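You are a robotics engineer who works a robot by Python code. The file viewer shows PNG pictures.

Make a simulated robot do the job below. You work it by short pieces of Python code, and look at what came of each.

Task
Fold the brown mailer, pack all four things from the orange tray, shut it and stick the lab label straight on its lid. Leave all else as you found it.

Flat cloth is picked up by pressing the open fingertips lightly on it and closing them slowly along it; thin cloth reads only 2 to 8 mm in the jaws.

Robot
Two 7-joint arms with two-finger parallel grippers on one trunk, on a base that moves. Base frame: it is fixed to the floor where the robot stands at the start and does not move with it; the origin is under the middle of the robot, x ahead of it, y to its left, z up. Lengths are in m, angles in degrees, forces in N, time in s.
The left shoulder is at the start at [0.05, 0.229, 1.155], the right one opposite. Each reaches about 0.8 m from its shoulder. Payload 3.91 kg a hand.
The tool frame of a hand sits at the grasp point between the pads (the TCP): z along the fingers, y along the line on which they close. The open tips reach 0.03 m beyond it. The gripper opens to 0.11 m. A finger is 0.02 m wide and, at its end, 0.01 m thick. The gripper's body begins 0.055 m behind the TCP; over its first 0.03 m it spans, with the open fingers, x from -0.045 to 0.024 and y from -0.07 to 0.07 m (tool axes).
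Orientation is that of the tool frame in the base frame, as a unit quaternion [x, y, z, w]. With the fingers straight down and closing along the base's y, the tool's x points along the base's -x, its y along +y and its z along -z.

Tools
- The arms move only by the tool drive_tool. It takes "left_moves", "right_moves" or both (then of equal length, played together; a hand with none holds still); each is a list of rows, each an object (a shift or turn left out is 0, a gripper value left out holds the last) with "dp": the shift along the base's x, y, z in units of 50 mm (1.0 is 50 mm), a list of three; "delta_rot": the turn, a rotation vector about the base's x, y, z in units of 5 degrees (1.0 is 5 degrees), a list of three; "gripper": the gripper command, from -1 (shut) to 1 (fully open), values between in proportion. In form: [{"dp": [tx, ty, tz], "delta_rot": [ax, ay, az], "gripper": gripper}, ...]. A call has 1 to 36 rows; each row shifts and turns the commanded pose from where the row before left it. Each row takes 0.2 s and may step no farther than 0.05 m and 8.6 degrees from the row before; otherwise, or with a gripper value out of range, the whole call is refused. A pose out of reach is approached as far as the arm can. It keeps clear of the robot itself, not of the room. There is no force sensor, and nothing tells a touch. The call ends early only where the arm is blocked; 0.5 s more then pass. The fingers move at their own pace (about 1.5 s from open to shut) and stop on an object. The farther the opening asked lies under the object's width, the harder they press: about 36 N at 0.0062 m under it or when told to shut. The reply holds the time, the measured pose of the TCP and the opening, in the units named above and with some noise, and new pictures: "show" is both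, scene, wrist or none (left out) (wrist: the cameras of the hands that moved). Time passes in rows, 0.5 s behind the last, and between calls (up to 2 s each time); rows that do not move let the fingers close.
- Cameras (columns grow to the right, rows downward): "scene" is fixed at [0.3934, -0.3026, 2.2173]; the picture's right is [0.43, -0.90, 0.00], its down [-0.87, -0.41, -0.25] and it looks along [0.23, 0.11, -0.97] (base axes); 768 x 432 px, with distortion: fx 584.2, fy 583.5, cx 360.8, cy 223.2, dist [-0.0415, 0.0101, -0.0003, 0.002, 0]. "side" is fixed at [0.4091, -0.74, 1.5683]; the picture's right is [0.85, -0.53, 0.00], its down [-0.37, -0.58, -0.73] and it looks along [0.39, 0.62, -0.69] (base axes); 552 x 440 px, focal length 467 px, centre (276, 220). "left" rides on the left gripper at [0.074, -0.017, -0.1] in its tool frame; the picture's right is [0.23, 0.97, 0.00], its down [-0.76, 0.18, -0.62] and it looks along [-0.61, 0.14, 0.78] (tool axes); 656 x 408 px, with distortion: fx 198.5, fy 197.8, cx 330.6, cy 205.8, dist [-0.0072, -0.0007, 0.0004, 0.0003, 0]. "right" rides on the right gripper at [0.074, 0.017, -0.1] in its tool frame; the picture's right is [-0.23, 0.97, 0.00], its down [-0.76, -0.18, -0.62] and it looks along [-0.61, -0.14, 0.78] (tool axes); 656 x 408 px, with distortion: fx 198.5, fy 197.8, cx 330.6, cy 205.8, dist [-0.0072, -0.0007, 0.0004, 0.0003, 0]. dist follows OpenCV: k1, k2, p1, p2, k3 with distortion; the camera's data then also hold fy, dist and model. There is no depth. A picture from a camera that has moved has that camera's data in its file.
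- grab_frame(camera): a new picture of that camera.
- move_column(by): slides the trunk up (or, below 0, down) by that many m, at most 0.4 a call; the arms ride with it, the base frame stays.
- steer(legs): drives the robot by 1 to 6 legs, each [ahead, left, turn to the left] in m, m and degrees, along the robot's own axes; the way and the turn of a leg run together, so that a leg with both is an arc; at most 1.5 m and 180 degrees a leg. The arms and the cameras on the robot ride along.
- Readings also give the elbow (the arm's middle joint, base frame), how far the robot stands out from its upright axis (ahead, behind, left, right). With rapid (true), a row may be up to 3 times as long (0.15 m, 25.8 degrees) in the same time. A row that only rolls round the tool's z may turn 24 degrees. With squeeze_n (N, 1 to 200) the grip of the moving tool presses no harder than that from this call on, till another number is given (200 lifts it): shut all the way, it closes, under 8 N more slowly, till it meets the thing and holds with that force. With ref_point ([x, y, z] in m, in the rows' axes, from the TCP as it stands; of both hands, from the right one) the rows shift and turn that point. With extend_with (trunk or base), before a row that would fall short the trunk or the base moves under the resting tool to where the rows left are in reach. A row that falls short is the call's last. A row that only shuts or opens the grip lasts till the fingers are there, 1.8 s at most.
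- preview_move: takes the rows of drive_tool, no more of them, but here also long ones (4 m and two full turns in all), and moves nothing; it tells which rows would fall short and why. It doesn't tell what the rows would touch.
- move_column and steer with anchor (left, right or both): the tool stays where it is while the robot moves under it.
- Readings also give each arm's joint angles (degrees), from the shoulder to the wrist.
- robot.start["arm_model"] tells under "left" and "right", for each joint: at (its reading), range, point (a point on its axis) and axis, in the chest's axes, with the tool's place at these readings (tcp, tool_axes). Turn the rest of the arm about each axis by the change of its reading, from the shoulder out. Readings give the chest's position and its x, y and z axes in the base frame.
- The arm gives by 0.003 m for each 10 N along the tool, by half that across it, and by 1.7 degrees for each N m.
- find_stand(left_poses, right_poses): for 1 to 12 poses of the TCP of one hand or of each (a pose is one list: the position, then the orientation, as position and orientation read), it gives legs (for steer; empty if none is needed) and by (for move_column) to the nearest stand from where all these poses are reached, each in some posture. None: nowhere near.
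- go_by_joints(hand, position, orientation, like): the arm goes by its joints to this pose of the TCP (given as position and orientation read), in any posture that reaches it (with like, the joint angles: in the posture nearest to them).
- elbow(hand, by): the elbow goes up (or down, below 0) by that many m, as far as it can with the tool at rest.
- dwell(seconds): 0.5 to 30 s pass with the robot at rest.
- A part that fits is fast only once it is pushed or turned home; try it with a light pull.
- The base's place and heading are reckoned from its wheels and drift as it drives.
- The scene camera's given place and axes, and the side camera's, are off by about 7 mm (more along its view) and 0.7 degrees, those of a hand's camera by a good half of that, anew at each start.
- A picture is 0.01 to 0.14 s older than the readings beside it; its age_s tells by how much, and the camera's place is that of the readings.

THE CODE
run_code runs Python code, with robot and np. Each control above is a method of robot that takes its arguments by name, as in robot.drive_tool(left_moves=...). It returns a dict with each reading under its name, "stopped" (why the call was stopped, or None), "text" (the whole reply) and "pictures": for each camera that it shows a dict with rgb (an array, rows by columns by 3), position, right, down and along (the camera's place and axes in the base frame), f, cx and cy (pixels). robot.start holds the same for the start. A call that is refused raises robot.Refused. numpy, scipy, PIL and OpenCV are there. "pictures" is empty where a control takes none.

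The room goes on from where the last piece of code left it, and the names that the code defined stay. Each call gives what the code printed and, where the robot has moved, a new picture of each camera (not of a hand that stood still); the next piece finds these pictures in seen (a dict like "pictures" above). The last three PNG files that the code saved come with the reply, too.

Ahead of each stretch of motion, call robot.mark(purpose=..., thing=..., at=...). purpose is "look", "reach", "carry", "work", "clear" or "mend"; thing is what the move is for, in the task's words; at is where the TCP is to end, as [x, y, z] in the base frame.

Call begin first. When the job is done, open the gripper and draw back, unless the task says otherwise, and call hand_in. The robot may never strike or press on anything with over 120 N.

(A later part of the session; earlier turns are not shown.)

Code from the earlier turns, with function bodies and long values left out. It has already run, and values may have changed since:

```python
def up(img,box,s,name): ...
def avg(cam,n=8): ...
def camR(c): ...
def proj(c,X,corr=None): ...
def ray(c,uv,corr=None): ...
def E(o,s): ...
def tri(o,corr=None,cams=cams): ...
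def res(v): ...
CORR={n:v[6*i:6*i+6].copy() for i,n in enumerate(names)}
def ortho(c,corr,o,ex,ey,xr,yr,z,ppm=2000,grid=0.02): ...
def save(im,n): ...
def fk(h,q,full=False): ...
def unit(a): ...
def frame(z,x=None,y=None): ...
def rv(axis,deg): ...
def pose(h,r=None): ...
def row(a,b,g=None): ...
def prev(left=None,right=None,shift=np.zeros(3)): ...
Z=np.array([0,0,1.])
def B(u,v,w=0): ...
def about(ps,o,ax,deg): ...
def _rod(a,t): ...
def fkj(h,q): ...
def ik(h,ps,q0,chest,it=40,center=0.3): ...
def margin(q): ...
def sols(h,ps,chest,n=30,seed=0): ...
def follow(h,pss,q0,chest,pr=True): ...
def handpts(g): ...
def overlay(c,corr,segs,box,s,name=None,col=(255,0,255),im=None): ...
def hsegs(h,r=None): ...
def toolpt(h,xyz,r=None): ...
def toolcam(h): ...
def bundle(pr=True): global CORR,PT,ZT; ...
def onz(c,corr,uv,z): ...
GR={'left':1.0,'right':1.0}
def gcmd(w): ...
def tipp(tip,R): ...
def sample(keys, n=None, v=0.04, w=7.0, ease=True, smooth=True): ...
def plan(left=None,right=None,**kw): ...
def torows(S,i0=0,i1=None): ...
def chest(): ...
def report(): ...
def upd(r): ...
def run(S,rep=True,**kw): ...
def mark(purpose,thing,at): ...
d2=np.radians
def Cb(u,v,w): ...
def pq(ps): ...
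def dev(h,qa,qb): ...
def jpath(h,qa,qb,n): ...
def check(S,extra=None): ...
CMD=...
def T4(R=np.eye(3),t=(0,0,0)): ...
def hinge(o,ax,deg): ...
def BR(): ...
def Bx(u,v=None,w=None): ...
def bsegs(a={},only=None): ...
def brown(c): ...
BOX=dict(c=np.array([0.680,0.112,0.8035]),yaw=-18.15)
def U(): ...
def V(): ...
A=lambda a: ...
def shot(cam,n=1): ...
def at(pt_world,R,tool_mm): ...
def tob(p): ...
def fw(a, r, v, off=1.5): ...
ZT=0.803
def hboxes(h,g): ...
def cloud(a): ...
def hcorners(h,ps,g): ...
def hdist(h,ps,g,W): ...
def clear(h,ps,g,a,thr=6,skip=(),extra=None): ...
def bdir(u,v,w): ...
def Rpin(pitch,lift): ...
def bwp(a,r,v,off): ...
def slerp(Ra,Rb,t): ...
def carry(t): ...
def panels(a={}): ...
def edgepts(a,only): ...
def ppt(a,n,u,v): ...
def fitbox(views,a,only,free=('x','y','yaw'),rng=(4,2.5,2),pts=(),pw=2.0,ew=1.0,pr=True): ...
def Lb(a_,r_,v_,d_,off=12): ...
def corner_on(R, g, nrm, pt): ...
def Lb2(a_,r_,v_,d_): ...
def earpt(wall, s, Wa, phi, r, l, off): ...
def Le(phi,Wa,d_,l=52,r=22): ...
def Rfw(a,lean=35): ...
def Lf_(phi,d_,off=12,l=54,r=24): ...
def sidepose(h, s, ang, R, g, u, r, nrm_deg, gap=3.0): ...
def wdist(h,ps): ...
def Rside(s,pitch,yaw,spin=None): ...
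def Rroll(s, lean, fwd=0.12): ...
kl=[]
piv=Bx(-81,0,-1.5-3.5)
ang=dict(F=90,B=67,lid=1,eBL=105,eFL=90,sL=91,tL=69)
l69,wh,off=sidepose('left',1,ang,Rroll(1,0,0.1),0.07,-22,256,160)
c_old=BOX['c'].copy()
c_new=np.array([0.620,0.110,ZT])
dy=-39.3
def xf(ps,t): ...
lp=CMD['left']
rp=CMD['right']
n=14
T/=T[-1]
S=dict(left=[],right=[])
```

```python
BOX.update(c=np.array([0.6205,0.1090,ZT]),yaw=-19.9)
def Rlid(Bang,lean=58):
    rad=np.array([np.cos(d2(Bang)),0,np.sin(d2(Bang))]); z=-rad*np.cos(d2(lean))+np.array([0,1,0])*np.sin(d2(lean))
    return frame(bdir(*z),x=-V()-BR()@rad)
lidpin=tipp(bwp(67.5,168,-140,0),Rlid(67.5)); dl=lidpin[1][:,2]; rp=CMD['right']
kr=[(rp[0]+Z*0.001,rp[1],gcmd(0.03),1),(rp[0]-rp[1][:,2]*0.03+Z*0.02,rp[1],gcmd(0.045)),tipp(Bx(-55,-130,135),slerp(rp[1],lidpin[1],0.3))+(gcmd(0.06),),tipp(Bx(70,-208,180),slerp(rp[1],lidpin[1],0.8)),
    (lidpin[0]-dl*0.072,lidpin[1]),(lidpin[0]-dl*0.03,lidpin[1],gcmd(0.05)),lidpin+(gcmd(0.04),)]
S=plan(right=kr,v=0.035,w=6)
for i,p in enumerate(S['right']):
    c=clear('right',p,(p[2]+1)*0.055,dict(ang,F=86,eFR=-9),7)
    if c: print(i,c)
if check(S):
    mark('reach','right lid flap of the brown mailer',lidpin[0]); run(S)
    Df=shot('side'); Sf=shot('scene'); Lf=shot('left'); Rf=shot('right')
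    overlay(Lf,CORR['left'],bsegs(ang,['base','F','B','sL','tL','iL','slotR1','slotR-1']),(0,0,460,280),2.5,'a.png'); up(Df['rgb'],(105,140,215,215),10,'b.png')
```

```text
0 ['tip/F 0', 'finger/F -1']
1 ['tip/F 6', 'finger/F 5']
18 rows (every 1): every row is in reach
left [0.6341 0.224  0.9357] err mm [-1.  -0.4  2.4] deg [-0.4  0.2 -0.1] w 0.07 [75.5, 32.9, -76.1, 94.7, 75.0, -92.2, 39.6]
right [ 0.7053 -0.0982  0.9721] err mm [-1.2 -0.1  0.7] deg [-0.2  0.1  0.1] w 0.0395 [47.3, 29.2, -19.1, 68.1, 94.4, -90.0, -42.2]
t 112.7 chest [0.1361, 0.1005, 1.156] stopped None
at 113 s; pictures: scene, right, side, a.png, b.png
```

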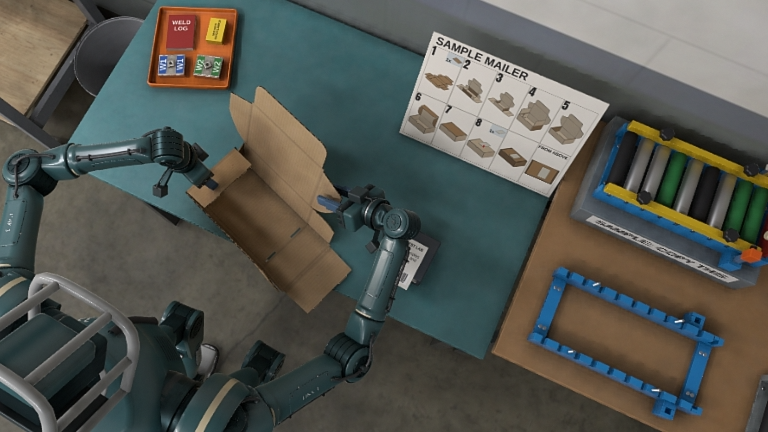

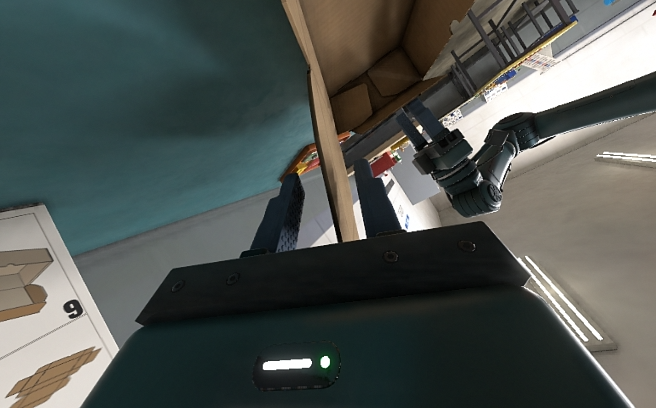

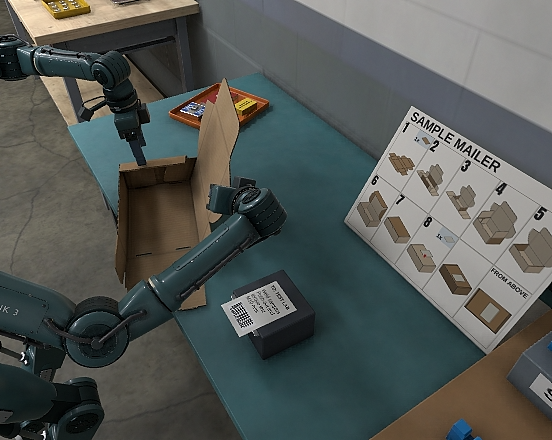

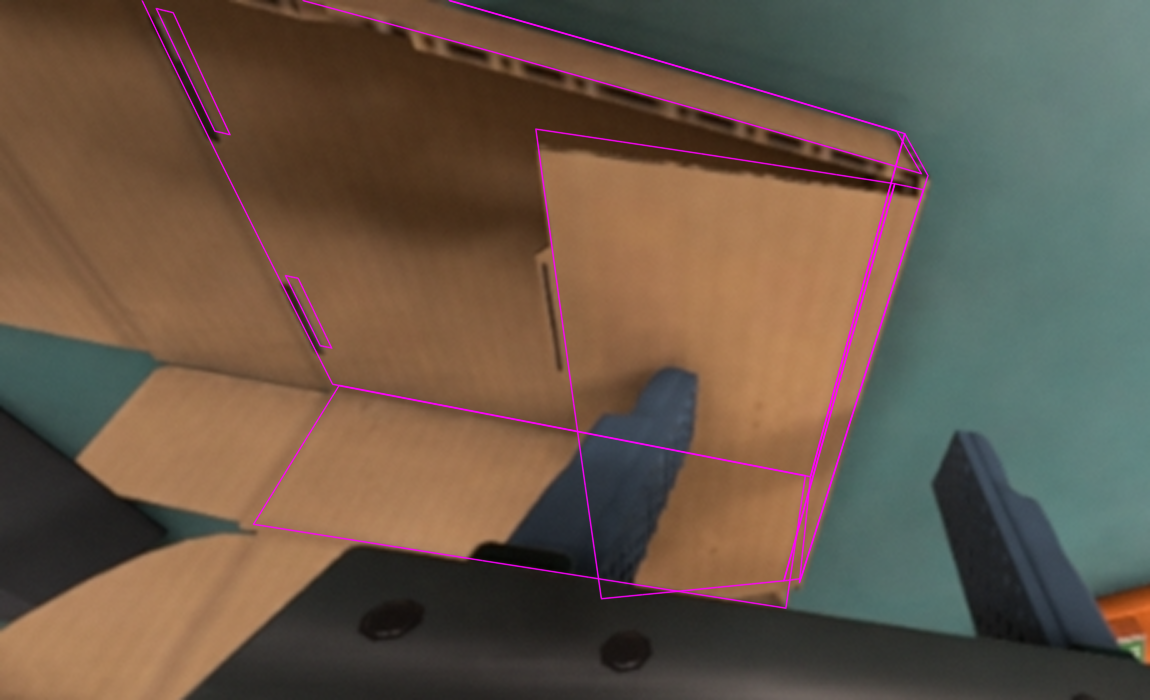

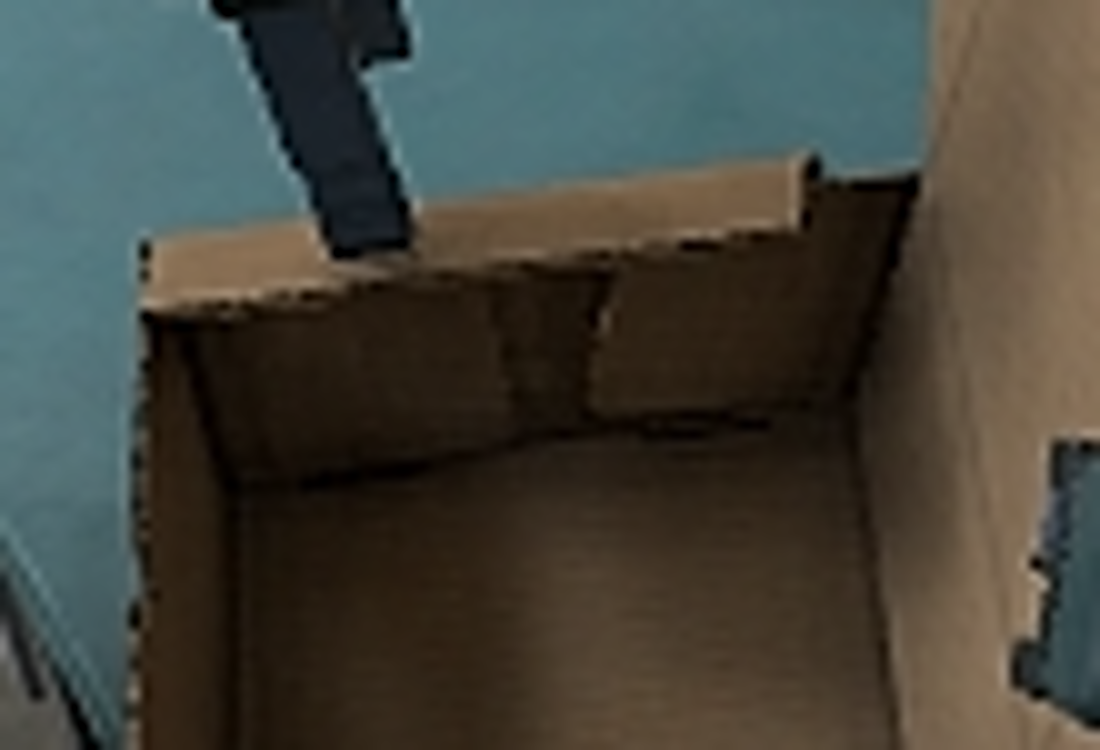

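```python
rp=CMD['right']; piv=Bx(81,0,-1.5)
S=dict(right=[rp+(-1,)]*3+[about(rp,piv,V(),-22*t)+(-1,) for t in(0.06,0.2,0.38,0.56,0.74,0.9,1)])
if check(S):
    mark('work','stand up the back wall of the brown mailer',S['right'][-1][0]); run(S)
    Df=shot('side'); Sf=shot('scene'); Lf=shot('left'); Rf=shot('right')
    ang.update(B=90,eBL=90)
    overlay(Lf,CORR['left'],bsegs(ang,['base','F','B','sL','tL','iL','slotR1','slotR-1']),(0,0,460,280),2.5,'a.png'); up(Df['rgb'],(105,140,215,215),8,'b.png'); up(Rf['rgb'],(290,0,490,160),5,'c.png')
```

```text
10 rows (every 1): every row is in reach
left [0.6344 0.2243 0.9349] err mm [-0.7 -0.1  1.6] deg [-0.2  0.2 -0.2] w 0.0699 [75.5, 32.9, -76.1, 94.7, 74.9, -92.2, 39.5]
right [ 0.6402 -0.0756  0.9847] err mm [-1.7 -0.9 -0.7] deg [ 0.  -0.3 -0. ] w 0.0024 [31.0, 36.3, -14.4, 101.0, 86.8, -77.5, -42.2]
t 115.7 chest [0.1361, 0.1004, 1.1559] stopped None
at 116 s; pictures: scene, right, side, a.png, b.png, c.png
```

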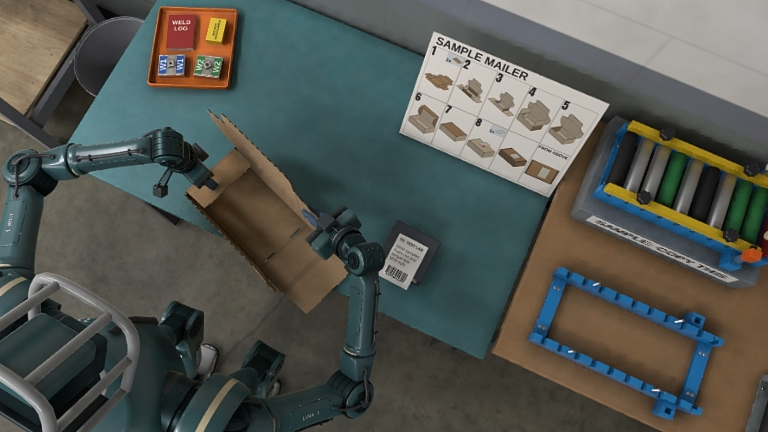

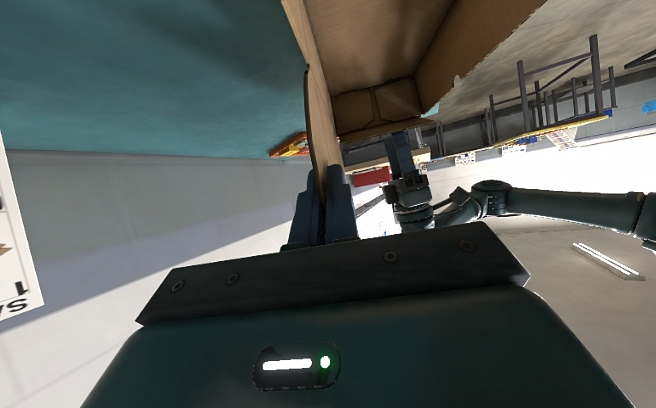

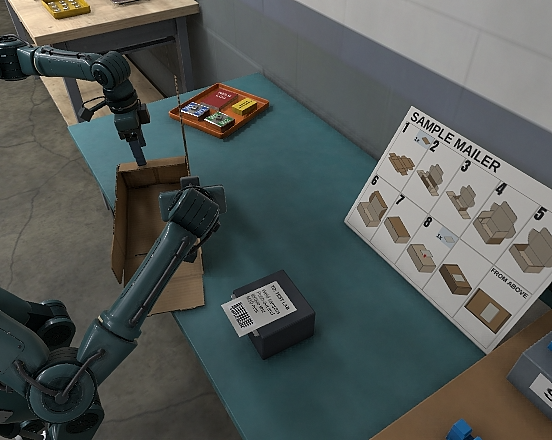

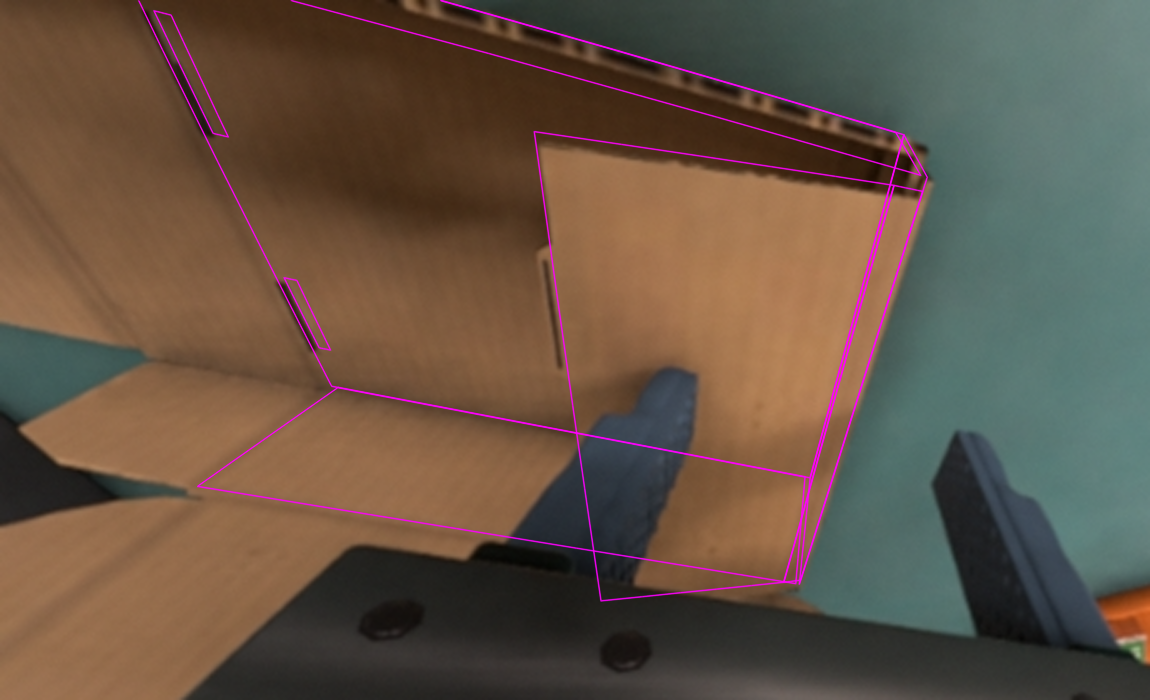

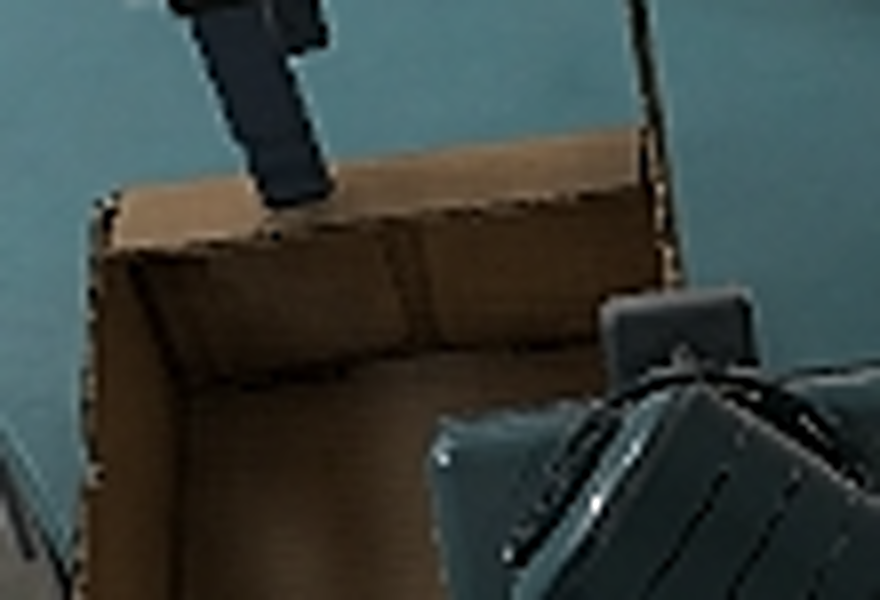

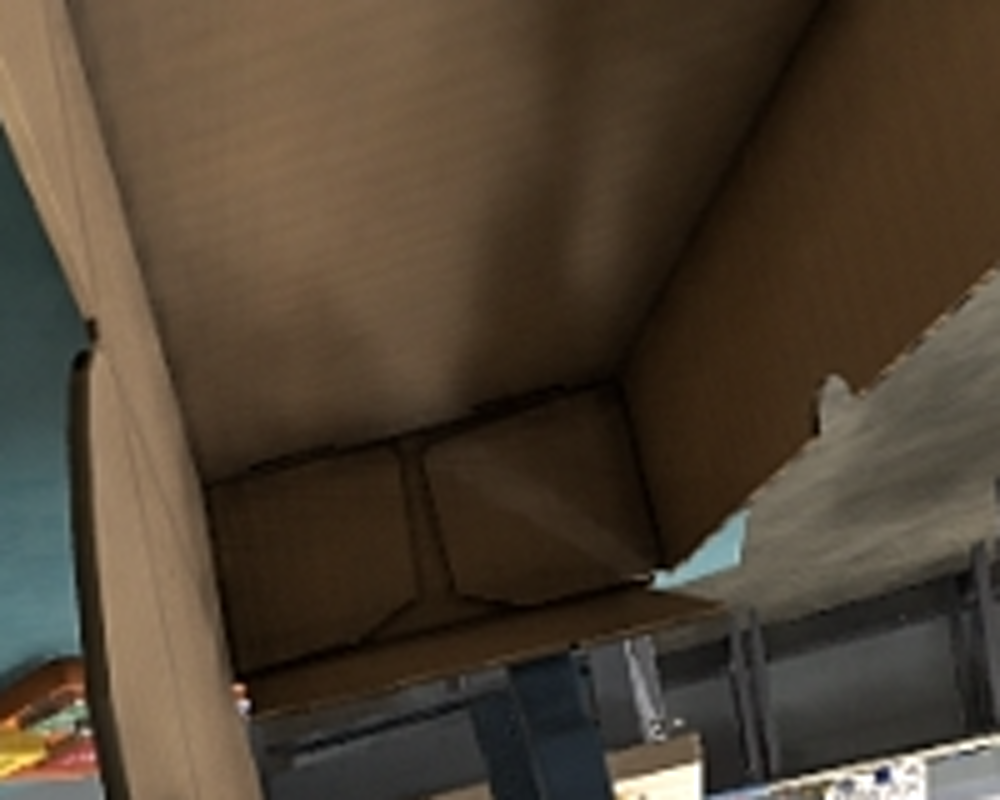

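```python
BOX.update(c=np.array([0.6205,0.1085,ZT]),yaw=-19.8)
Rl=Rroll(1,0,0.1); lp=CMD['left']
print('pad edge now',tob(lp[0]+lp[1]@np.array([0,-0.035,0.03])).round(1))
def rollpose(s,R,u,beta,vout,r=44,dz=0):
    pv=116-r*np.cos(d2(beta))-1.5*np.sin(d2(beta)); pz=75.5-r*np.sin(d2(beta))+1.5*np.cos(d2(beta))+dz
    g=(vout-pv)/1000; k=-s if R[:,1]@V()>0 else s
    return at(Bx(u,s*pv,pz),R,(0,k*g*500,30))+(gcmd(g),)
kl=[rollpose(1,Rl,-22,0,136),rollpose(1,Rl,-22,15,130),rollpose(1,Rl,-22,30,127),rollpose(1,Rl,-22,48,126.5)]
S=plan(left=kl,v=0.008,w=3)
if check(S):
    mark('work','fold the left inner wall down',kl[-1][0]); run(S)
    Df=shot('side'); Lf=shot('left'); Rf=shot('right')
    ang.update(F=86,sL=90,tL=90,iL=48)
    overlay(Lf,CORR['left'],bsegs(ang,['base','F','sL','tL','iL']),(130,0,460,280),3,'a.png'); up(Df['rgb'],(105,140,215,215),8,'b.png'); up(Rf['rgb'],(290,20,490,180),5,'c.png')
```

```text
pad edge now [-22.7  79.  100.5]
10 rows (every 1): every row is in reach
left [0.6305 0.2166 0.8788] err mm [-2.4 -0.1  2.1] deg [-0.3  0.2 -0. ] w 0.0411 [71.2, 31.7, -80.0, 93.0, 70.5, -86.3, 40.4]
right [ 0.6404 -0.0755  0.9845] err mm [-1.5 -0.8 -0.9] deg [ 0.  -0.3 -0. ] w 0.0024 [31.2, 36.2, -14.5, 101.0, 86.9, -77.6, -42.1]
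t 118.0 chest [0.1356, 0.1017, 1.1538] stopped None
at 118 s; pictures: scene, left, side, a.png, b.png, c.png
```

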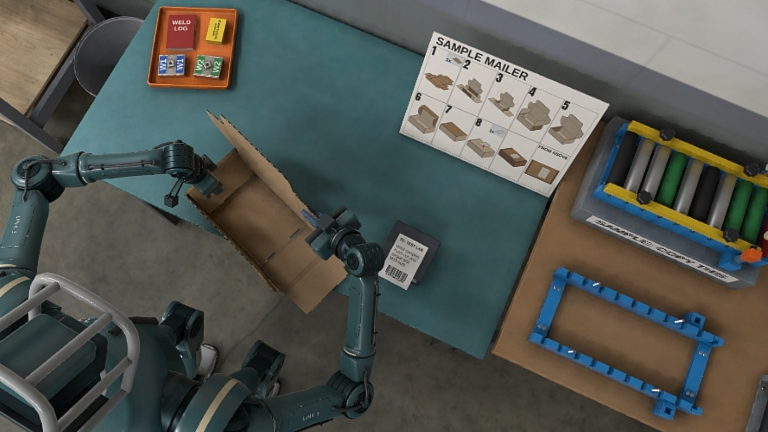

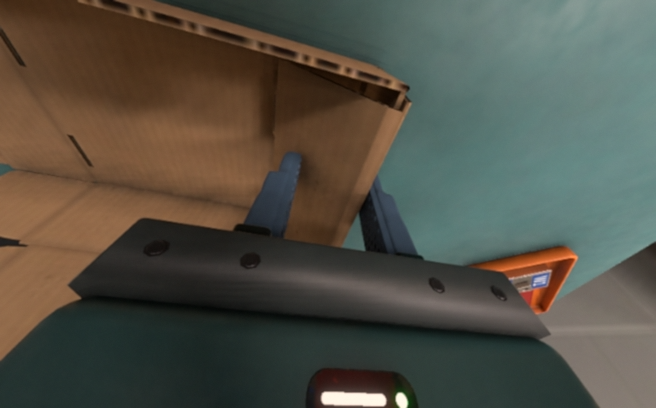

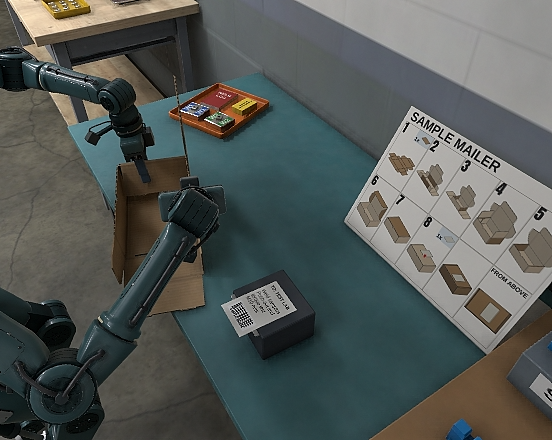

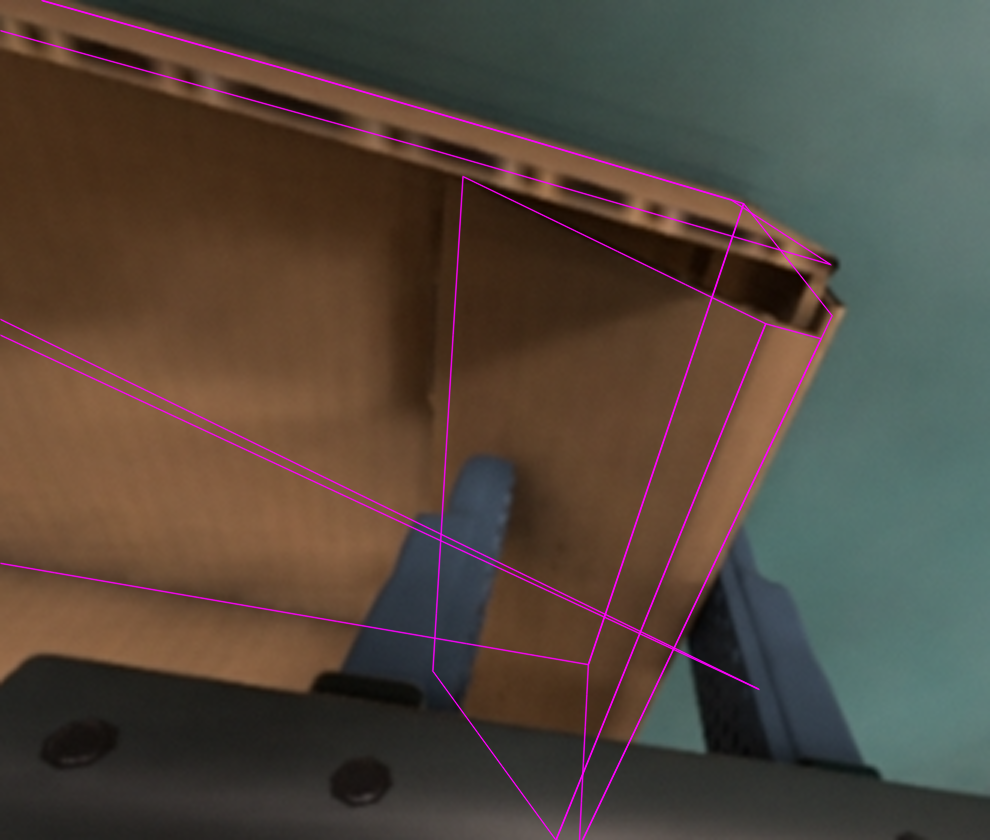

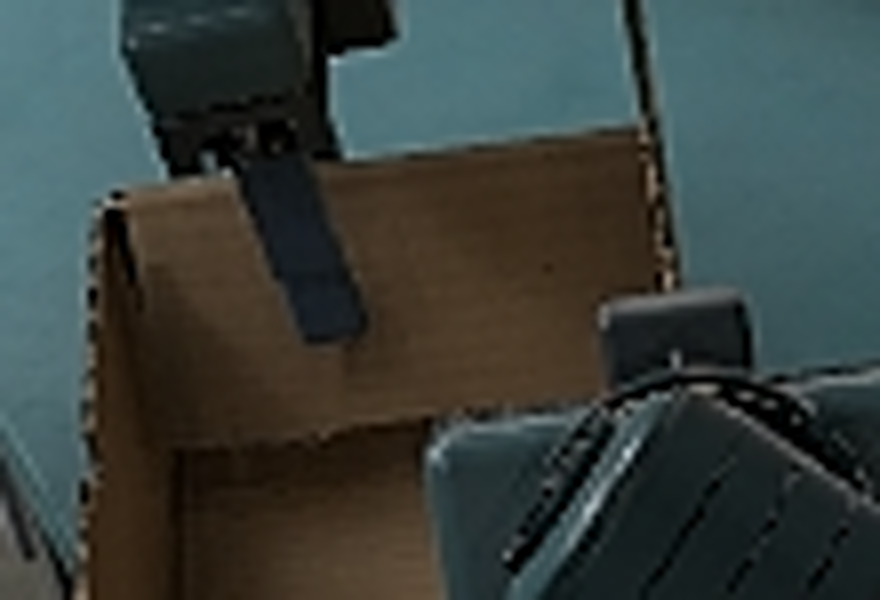

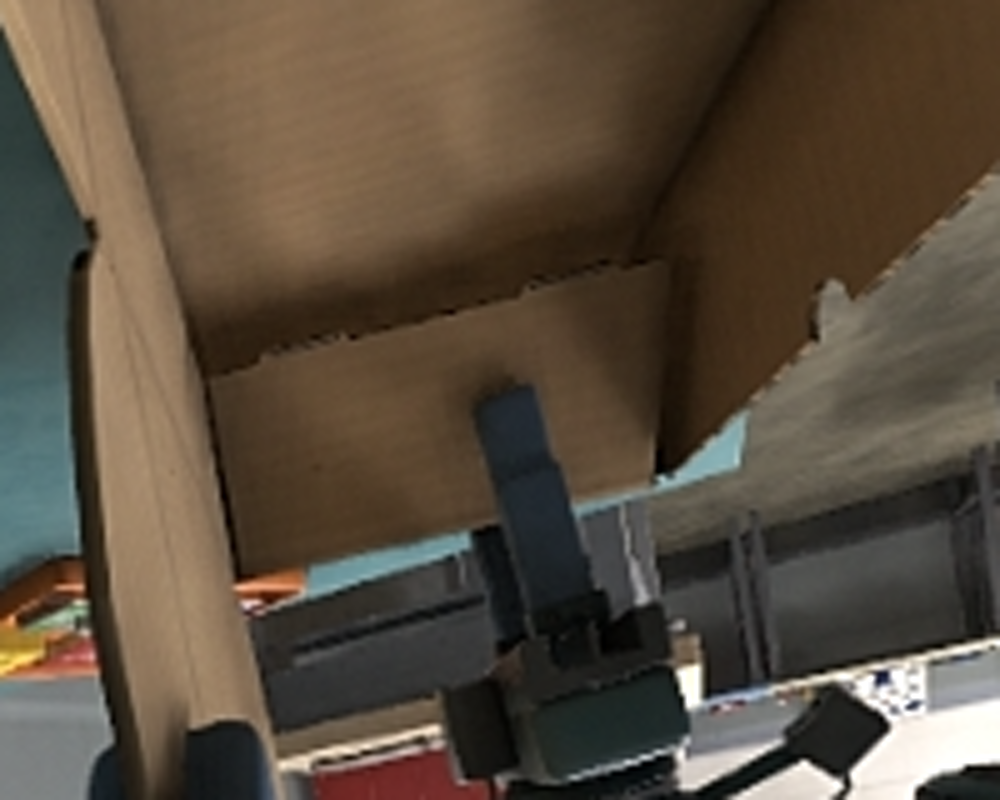

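```python
kl=[rollpose(1,Rl,-22,62,126.2),rollpose(1,Rl,-22,76,126),rollpose(1,Rl,-22,90,125.8)]
S=plan(left=kl,v=0.006,w=3); e_=S['left'][-1]
S['left']+=[(e_[0],e_[1],-1)]*3+[(e_[0]-Z*0.002,e_[1],-1),(e_[0]-Z*0.004,e_[1],-1),(e_[0]-Z*0.004,e_[1],-1)]
mark('work','press the left tabs into their slots',e_[0]); run(S,squeeze_n=25)
Df=shot('side'); Lf=shot('left'); Rf=shot('right')
up(Lf['rgb'],(230,0,460,250),4,'a.png'); up(Df['rgb'],(105,140,215,215),8,'b.png'); up(Rf['rgb'],(310,50,450,160),7,'c.png')
```

```text
left [0.6361 0.2271 0.8707] err mm [-1.6 -2.9 10.3] deg [-1.2  0.2 -0.2] w 0.0199 [70.1, 32.9, -79.6, 91.8, 70.7, -84.5, 37.9]
right [ 0.6399 -0.0754  0.9857] err mm [-2.  -0.7  0.3] deg [-0.1 -0.4 -0.1] w 0.0024 [31.2, 36.2, -14.6, 100.9, 86.8, -77.6, -42.1]
t 120.5 chest [0.1337, 0.0998, 1.1547] stopped None
at 121 s; pictures: scene, left, side, a.png, b.png, c.png
```

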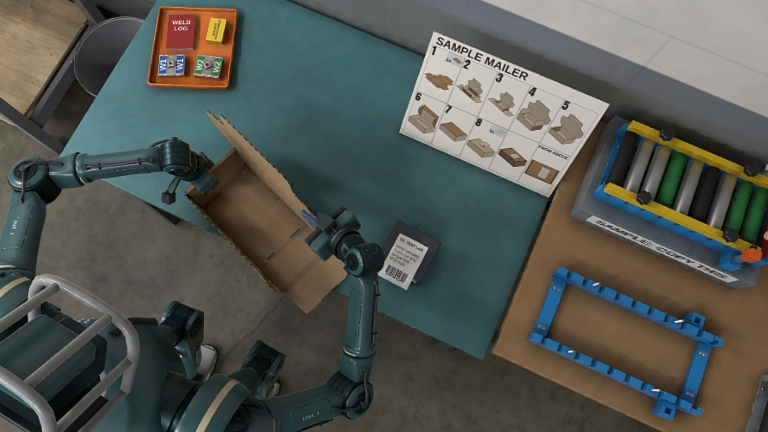

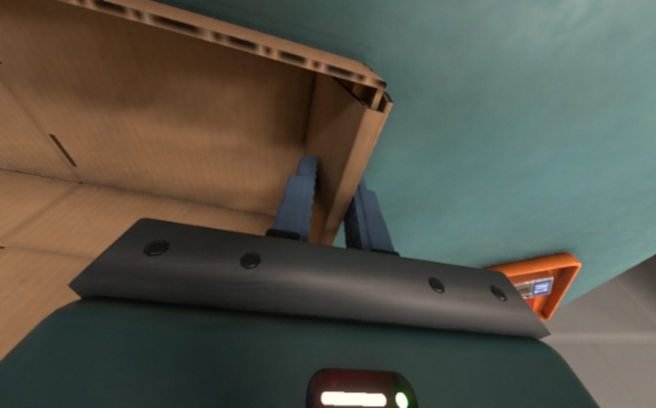

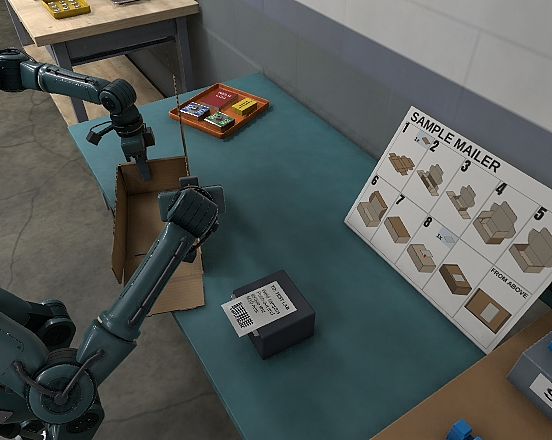

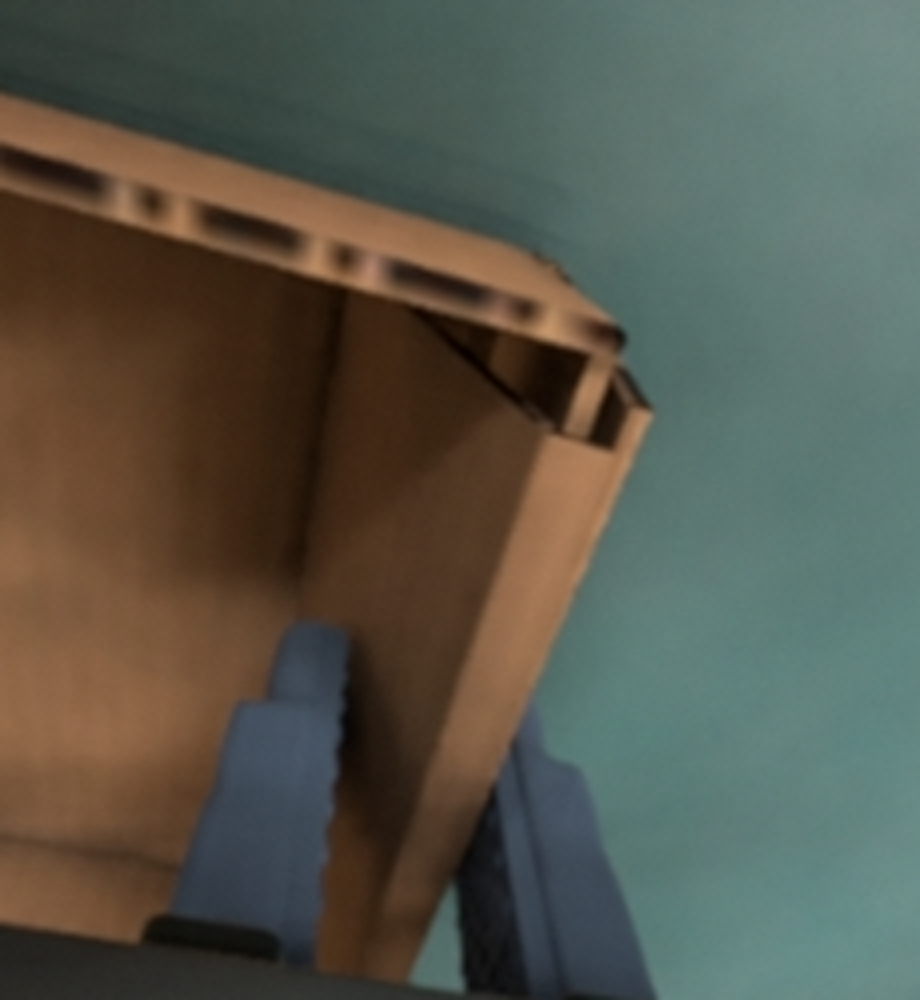

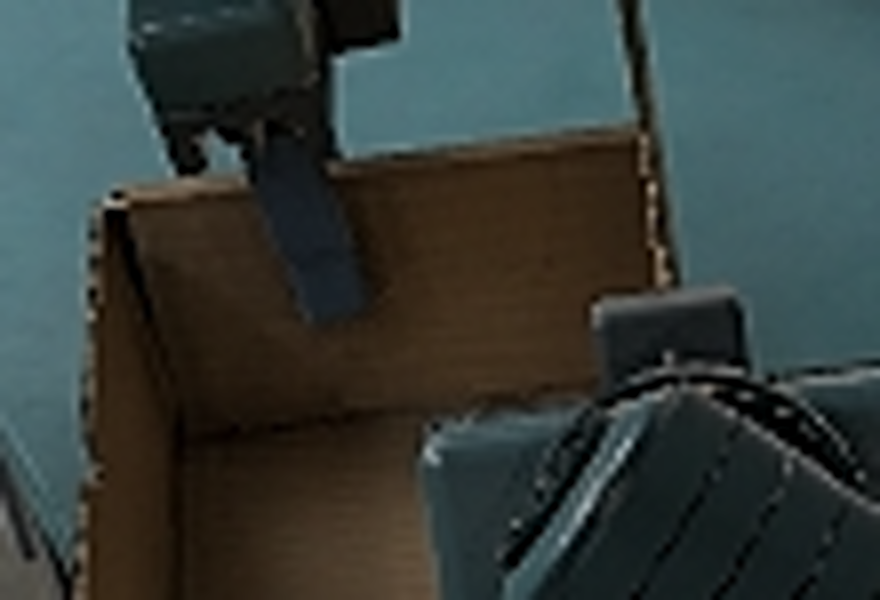

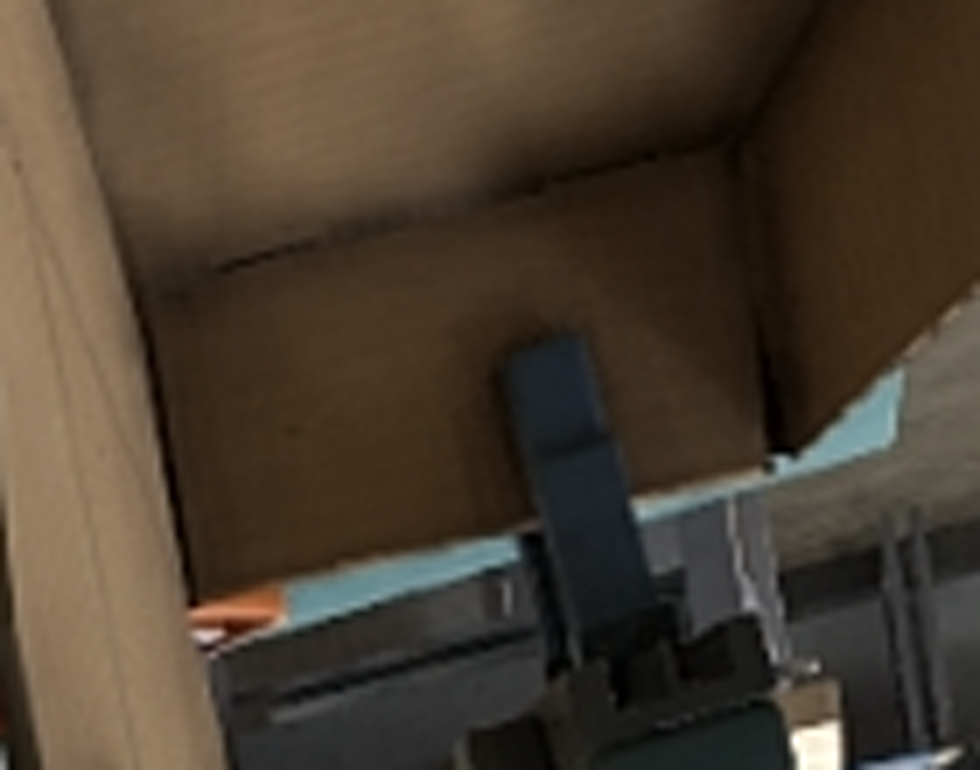

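```python
lp=CMD['left']; tipc=lp[0]+0.03*lp[1][:,2]
up1=about((lp[0]+Z*0.0095,lp[1]),tipc+Z*0.0095,U(),-3)
S=dict(left=[(lp[0]+Z*0.005,lp[1],-1),up1+(-1,),up1+(-1,),up1+(-1,)])
run(S,squeeze_n=200)
Df=shot('side'); Lf=shot('left'); Rf=shot('right')
up(Lf['rgb'],(230,0,460,250),3,'a.png'); up(Rf['rgb'],(310,50,450,160),6,'c.png')
```

```text
left [0.6372 0.2303 0.8725] err mm [-1.  -1.2  2.7] deg [-0.7 -0.   0.1] w 0.0152 [69.4, 34.3, -78.3, 91.7, 72.6, -83.3, 36.2]
right [ 0.6417 -0.0757  0.9851] err mm [-0.2 -1.  -0.3] deg [ 0.  -0.2  0. ] w 0.0024 [31.2, 36.2, -14.5, 100.9, 87.0, -77.7, -42.1]
t 121.6 chest [0.1345, 0.0994, 1.155] stopped None
at 122 s; pictures: scene, left, side, a.png, c.png
```

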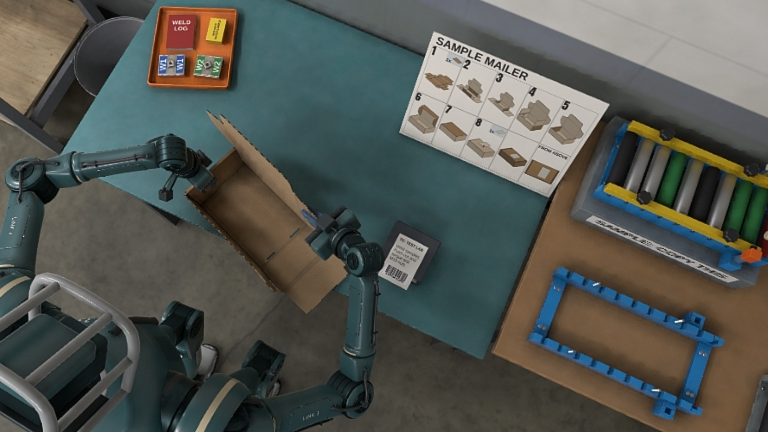

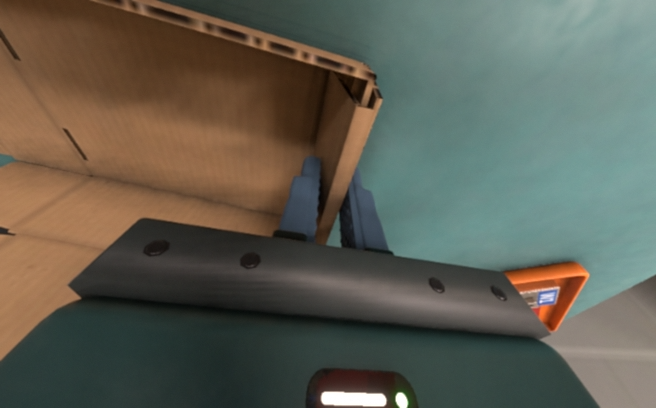

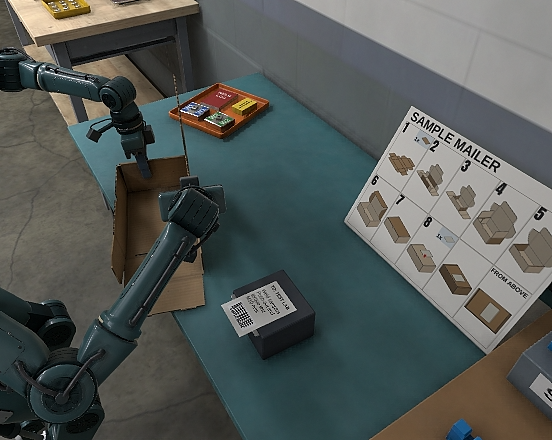

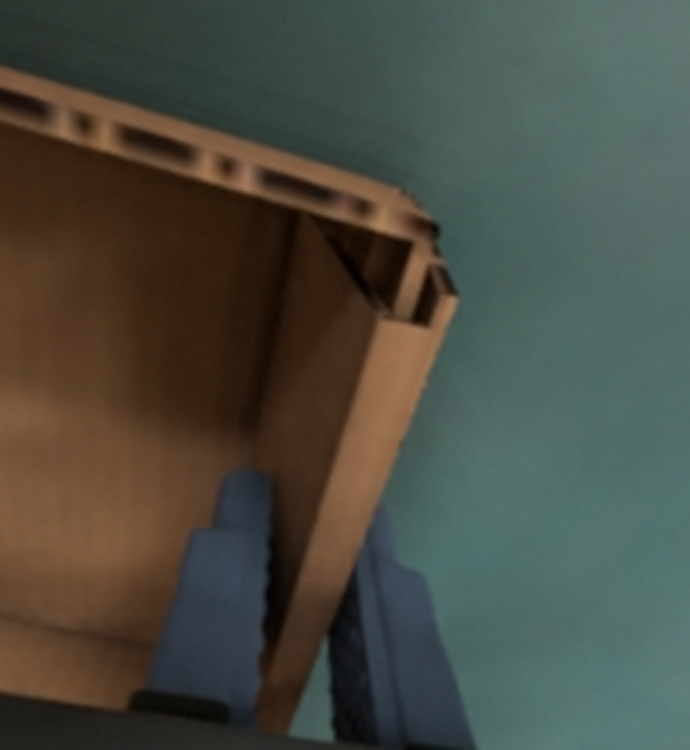

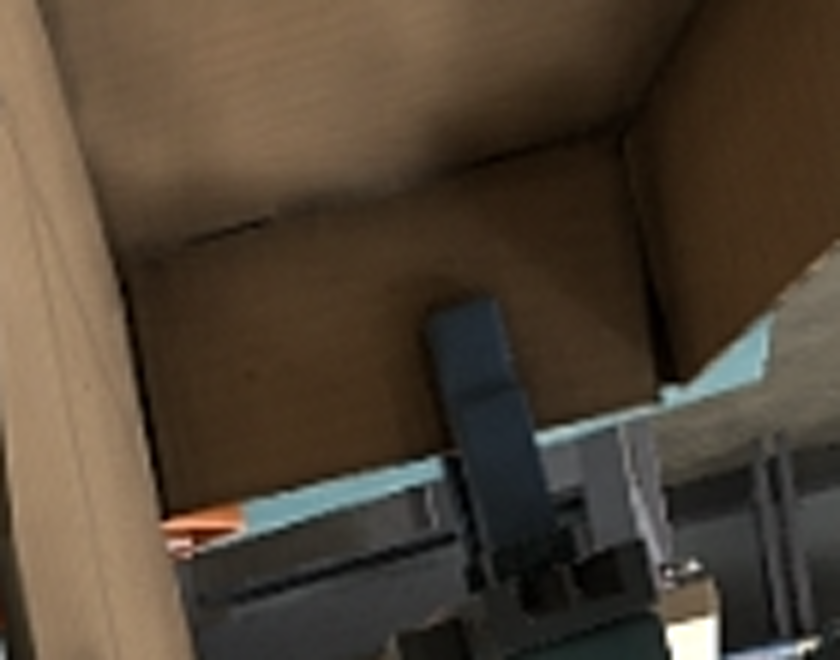

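```python
lp=CMD['left']; tipc=lp[0]+0.03*lp[1][:,2]
up1=(lp[0]+Z*0.002,lp[1])
run(dict(left=[up1+(-1,)]*5))
Df=shot('side'); Lf=shot('left'); Rf=shot('right')
up(Lf['rgb'],(230,0,460,250),3,'a.png'); up(Rf['rgb'],(310,50,450,160),6,'c.png')
```

```text
left [0.636  0.2321 0.8721] err mm [-2.2  0.6  0.3] deg [-0.8 -0.1  0. ] w 0.0147 [69.4, 34.5, -78.2, 92.1, 72.5, -83.3, 36.5]
right [ 0.6416 -0.0755  0.9852] err mm [-0.3 -0.8 -0.2] deg [ 0.1 -0.2  0.1] w 0.0024 [31.2, 36.2, -14.5, 100.9, 87.1, -77.6, -42.1]
t 122.7 chest [0.1348, 0.0995, 1.155] stopped None
at 123 s; pictures: scene, side, a.png, c.png
```

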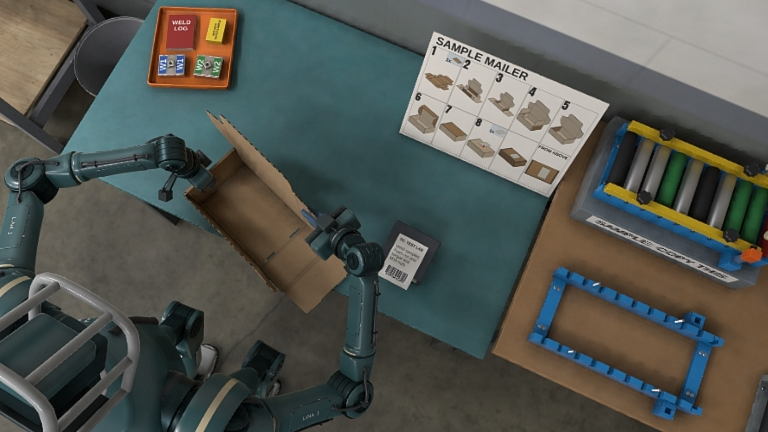

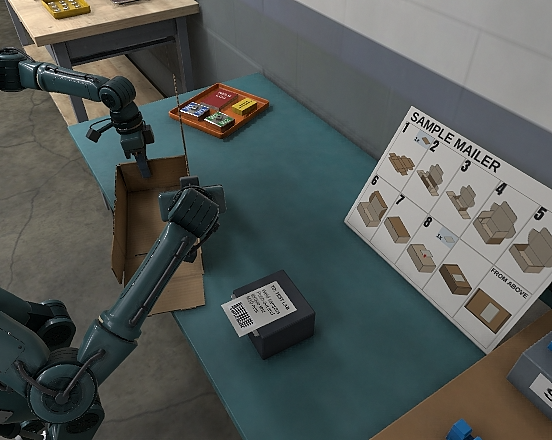

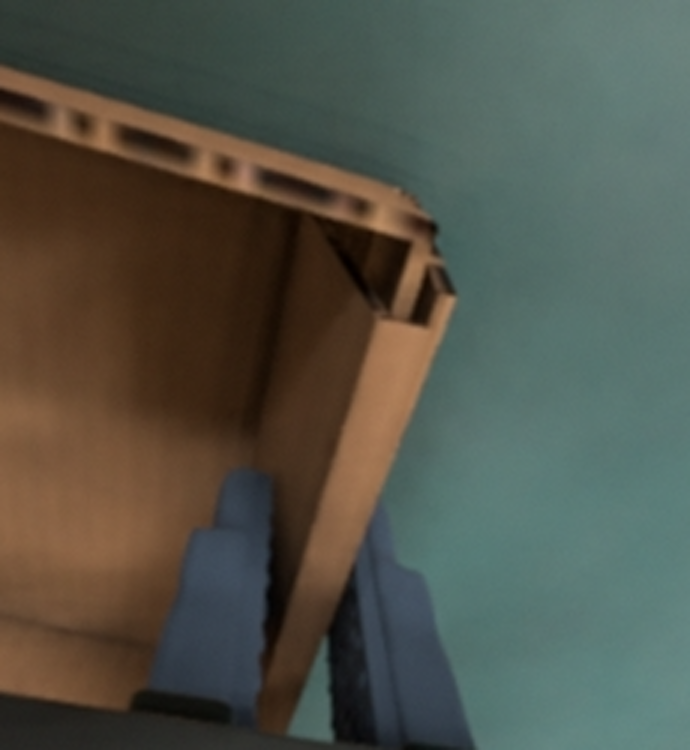

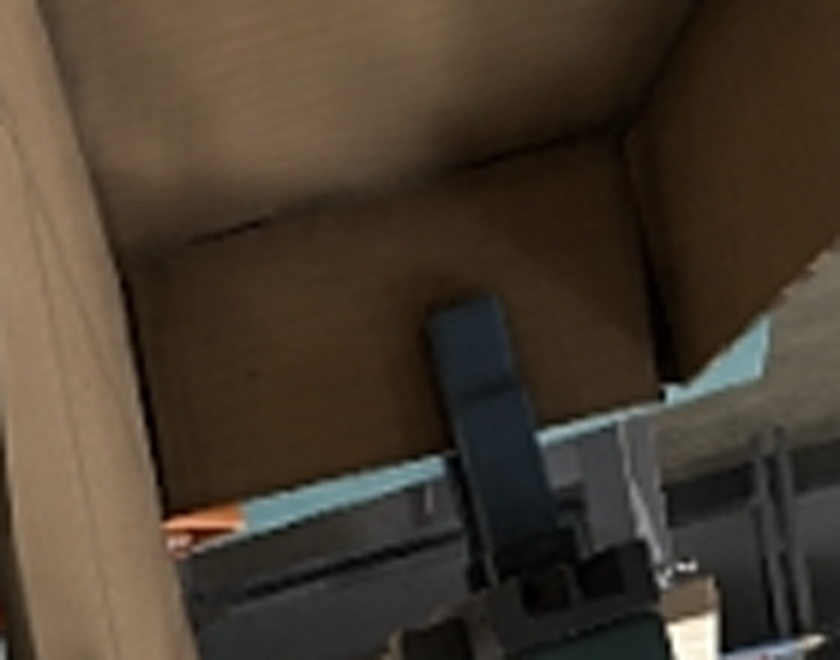

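```python
lp=CMD['left']; tipc=lp[0]+0.03*lp[1][:,2]
ks=[about(lp,tipc,U(),x)+(-1,) for x in(1.5,3,4.5,5,5,5)]
run(dict(left=ks))
Df=shot('side'); Lf=shot('left'); Rf=shot('right')
up(Lf['rgb'],(230,0,460,250),3,'a.png'); up(Rf['rgb'],(310,50,450,160),6,'c.png')
print(tob(pose('left')[0]+0.03*pose('left')[1][:,2]).round(1))
```

```text
left [0.637  0.2299 0.8737] err mm [-0.3  0.9  1.9] deg [-1.8  0.4  0.2] w 0.0147 [70.5, 33.0, -79.6, 92.5, 69.9, -85.7, 38.8]
right [ 0.6417 -0.0756  0.9849] err mm [-0.2 -0.9 -0.5] deg [ 0.4 -0.3  0. ] w 0.0024 [31.0, 36.1, -14.4, 100.9, 87.2, -77.5, -42.3]
t 124.0 chest [0.1348, 0.0996, 1.155] stopped None
[-22.5 119.9  40.9]
at 124 s; pictures: scene, left, side, a.png, c.png
```

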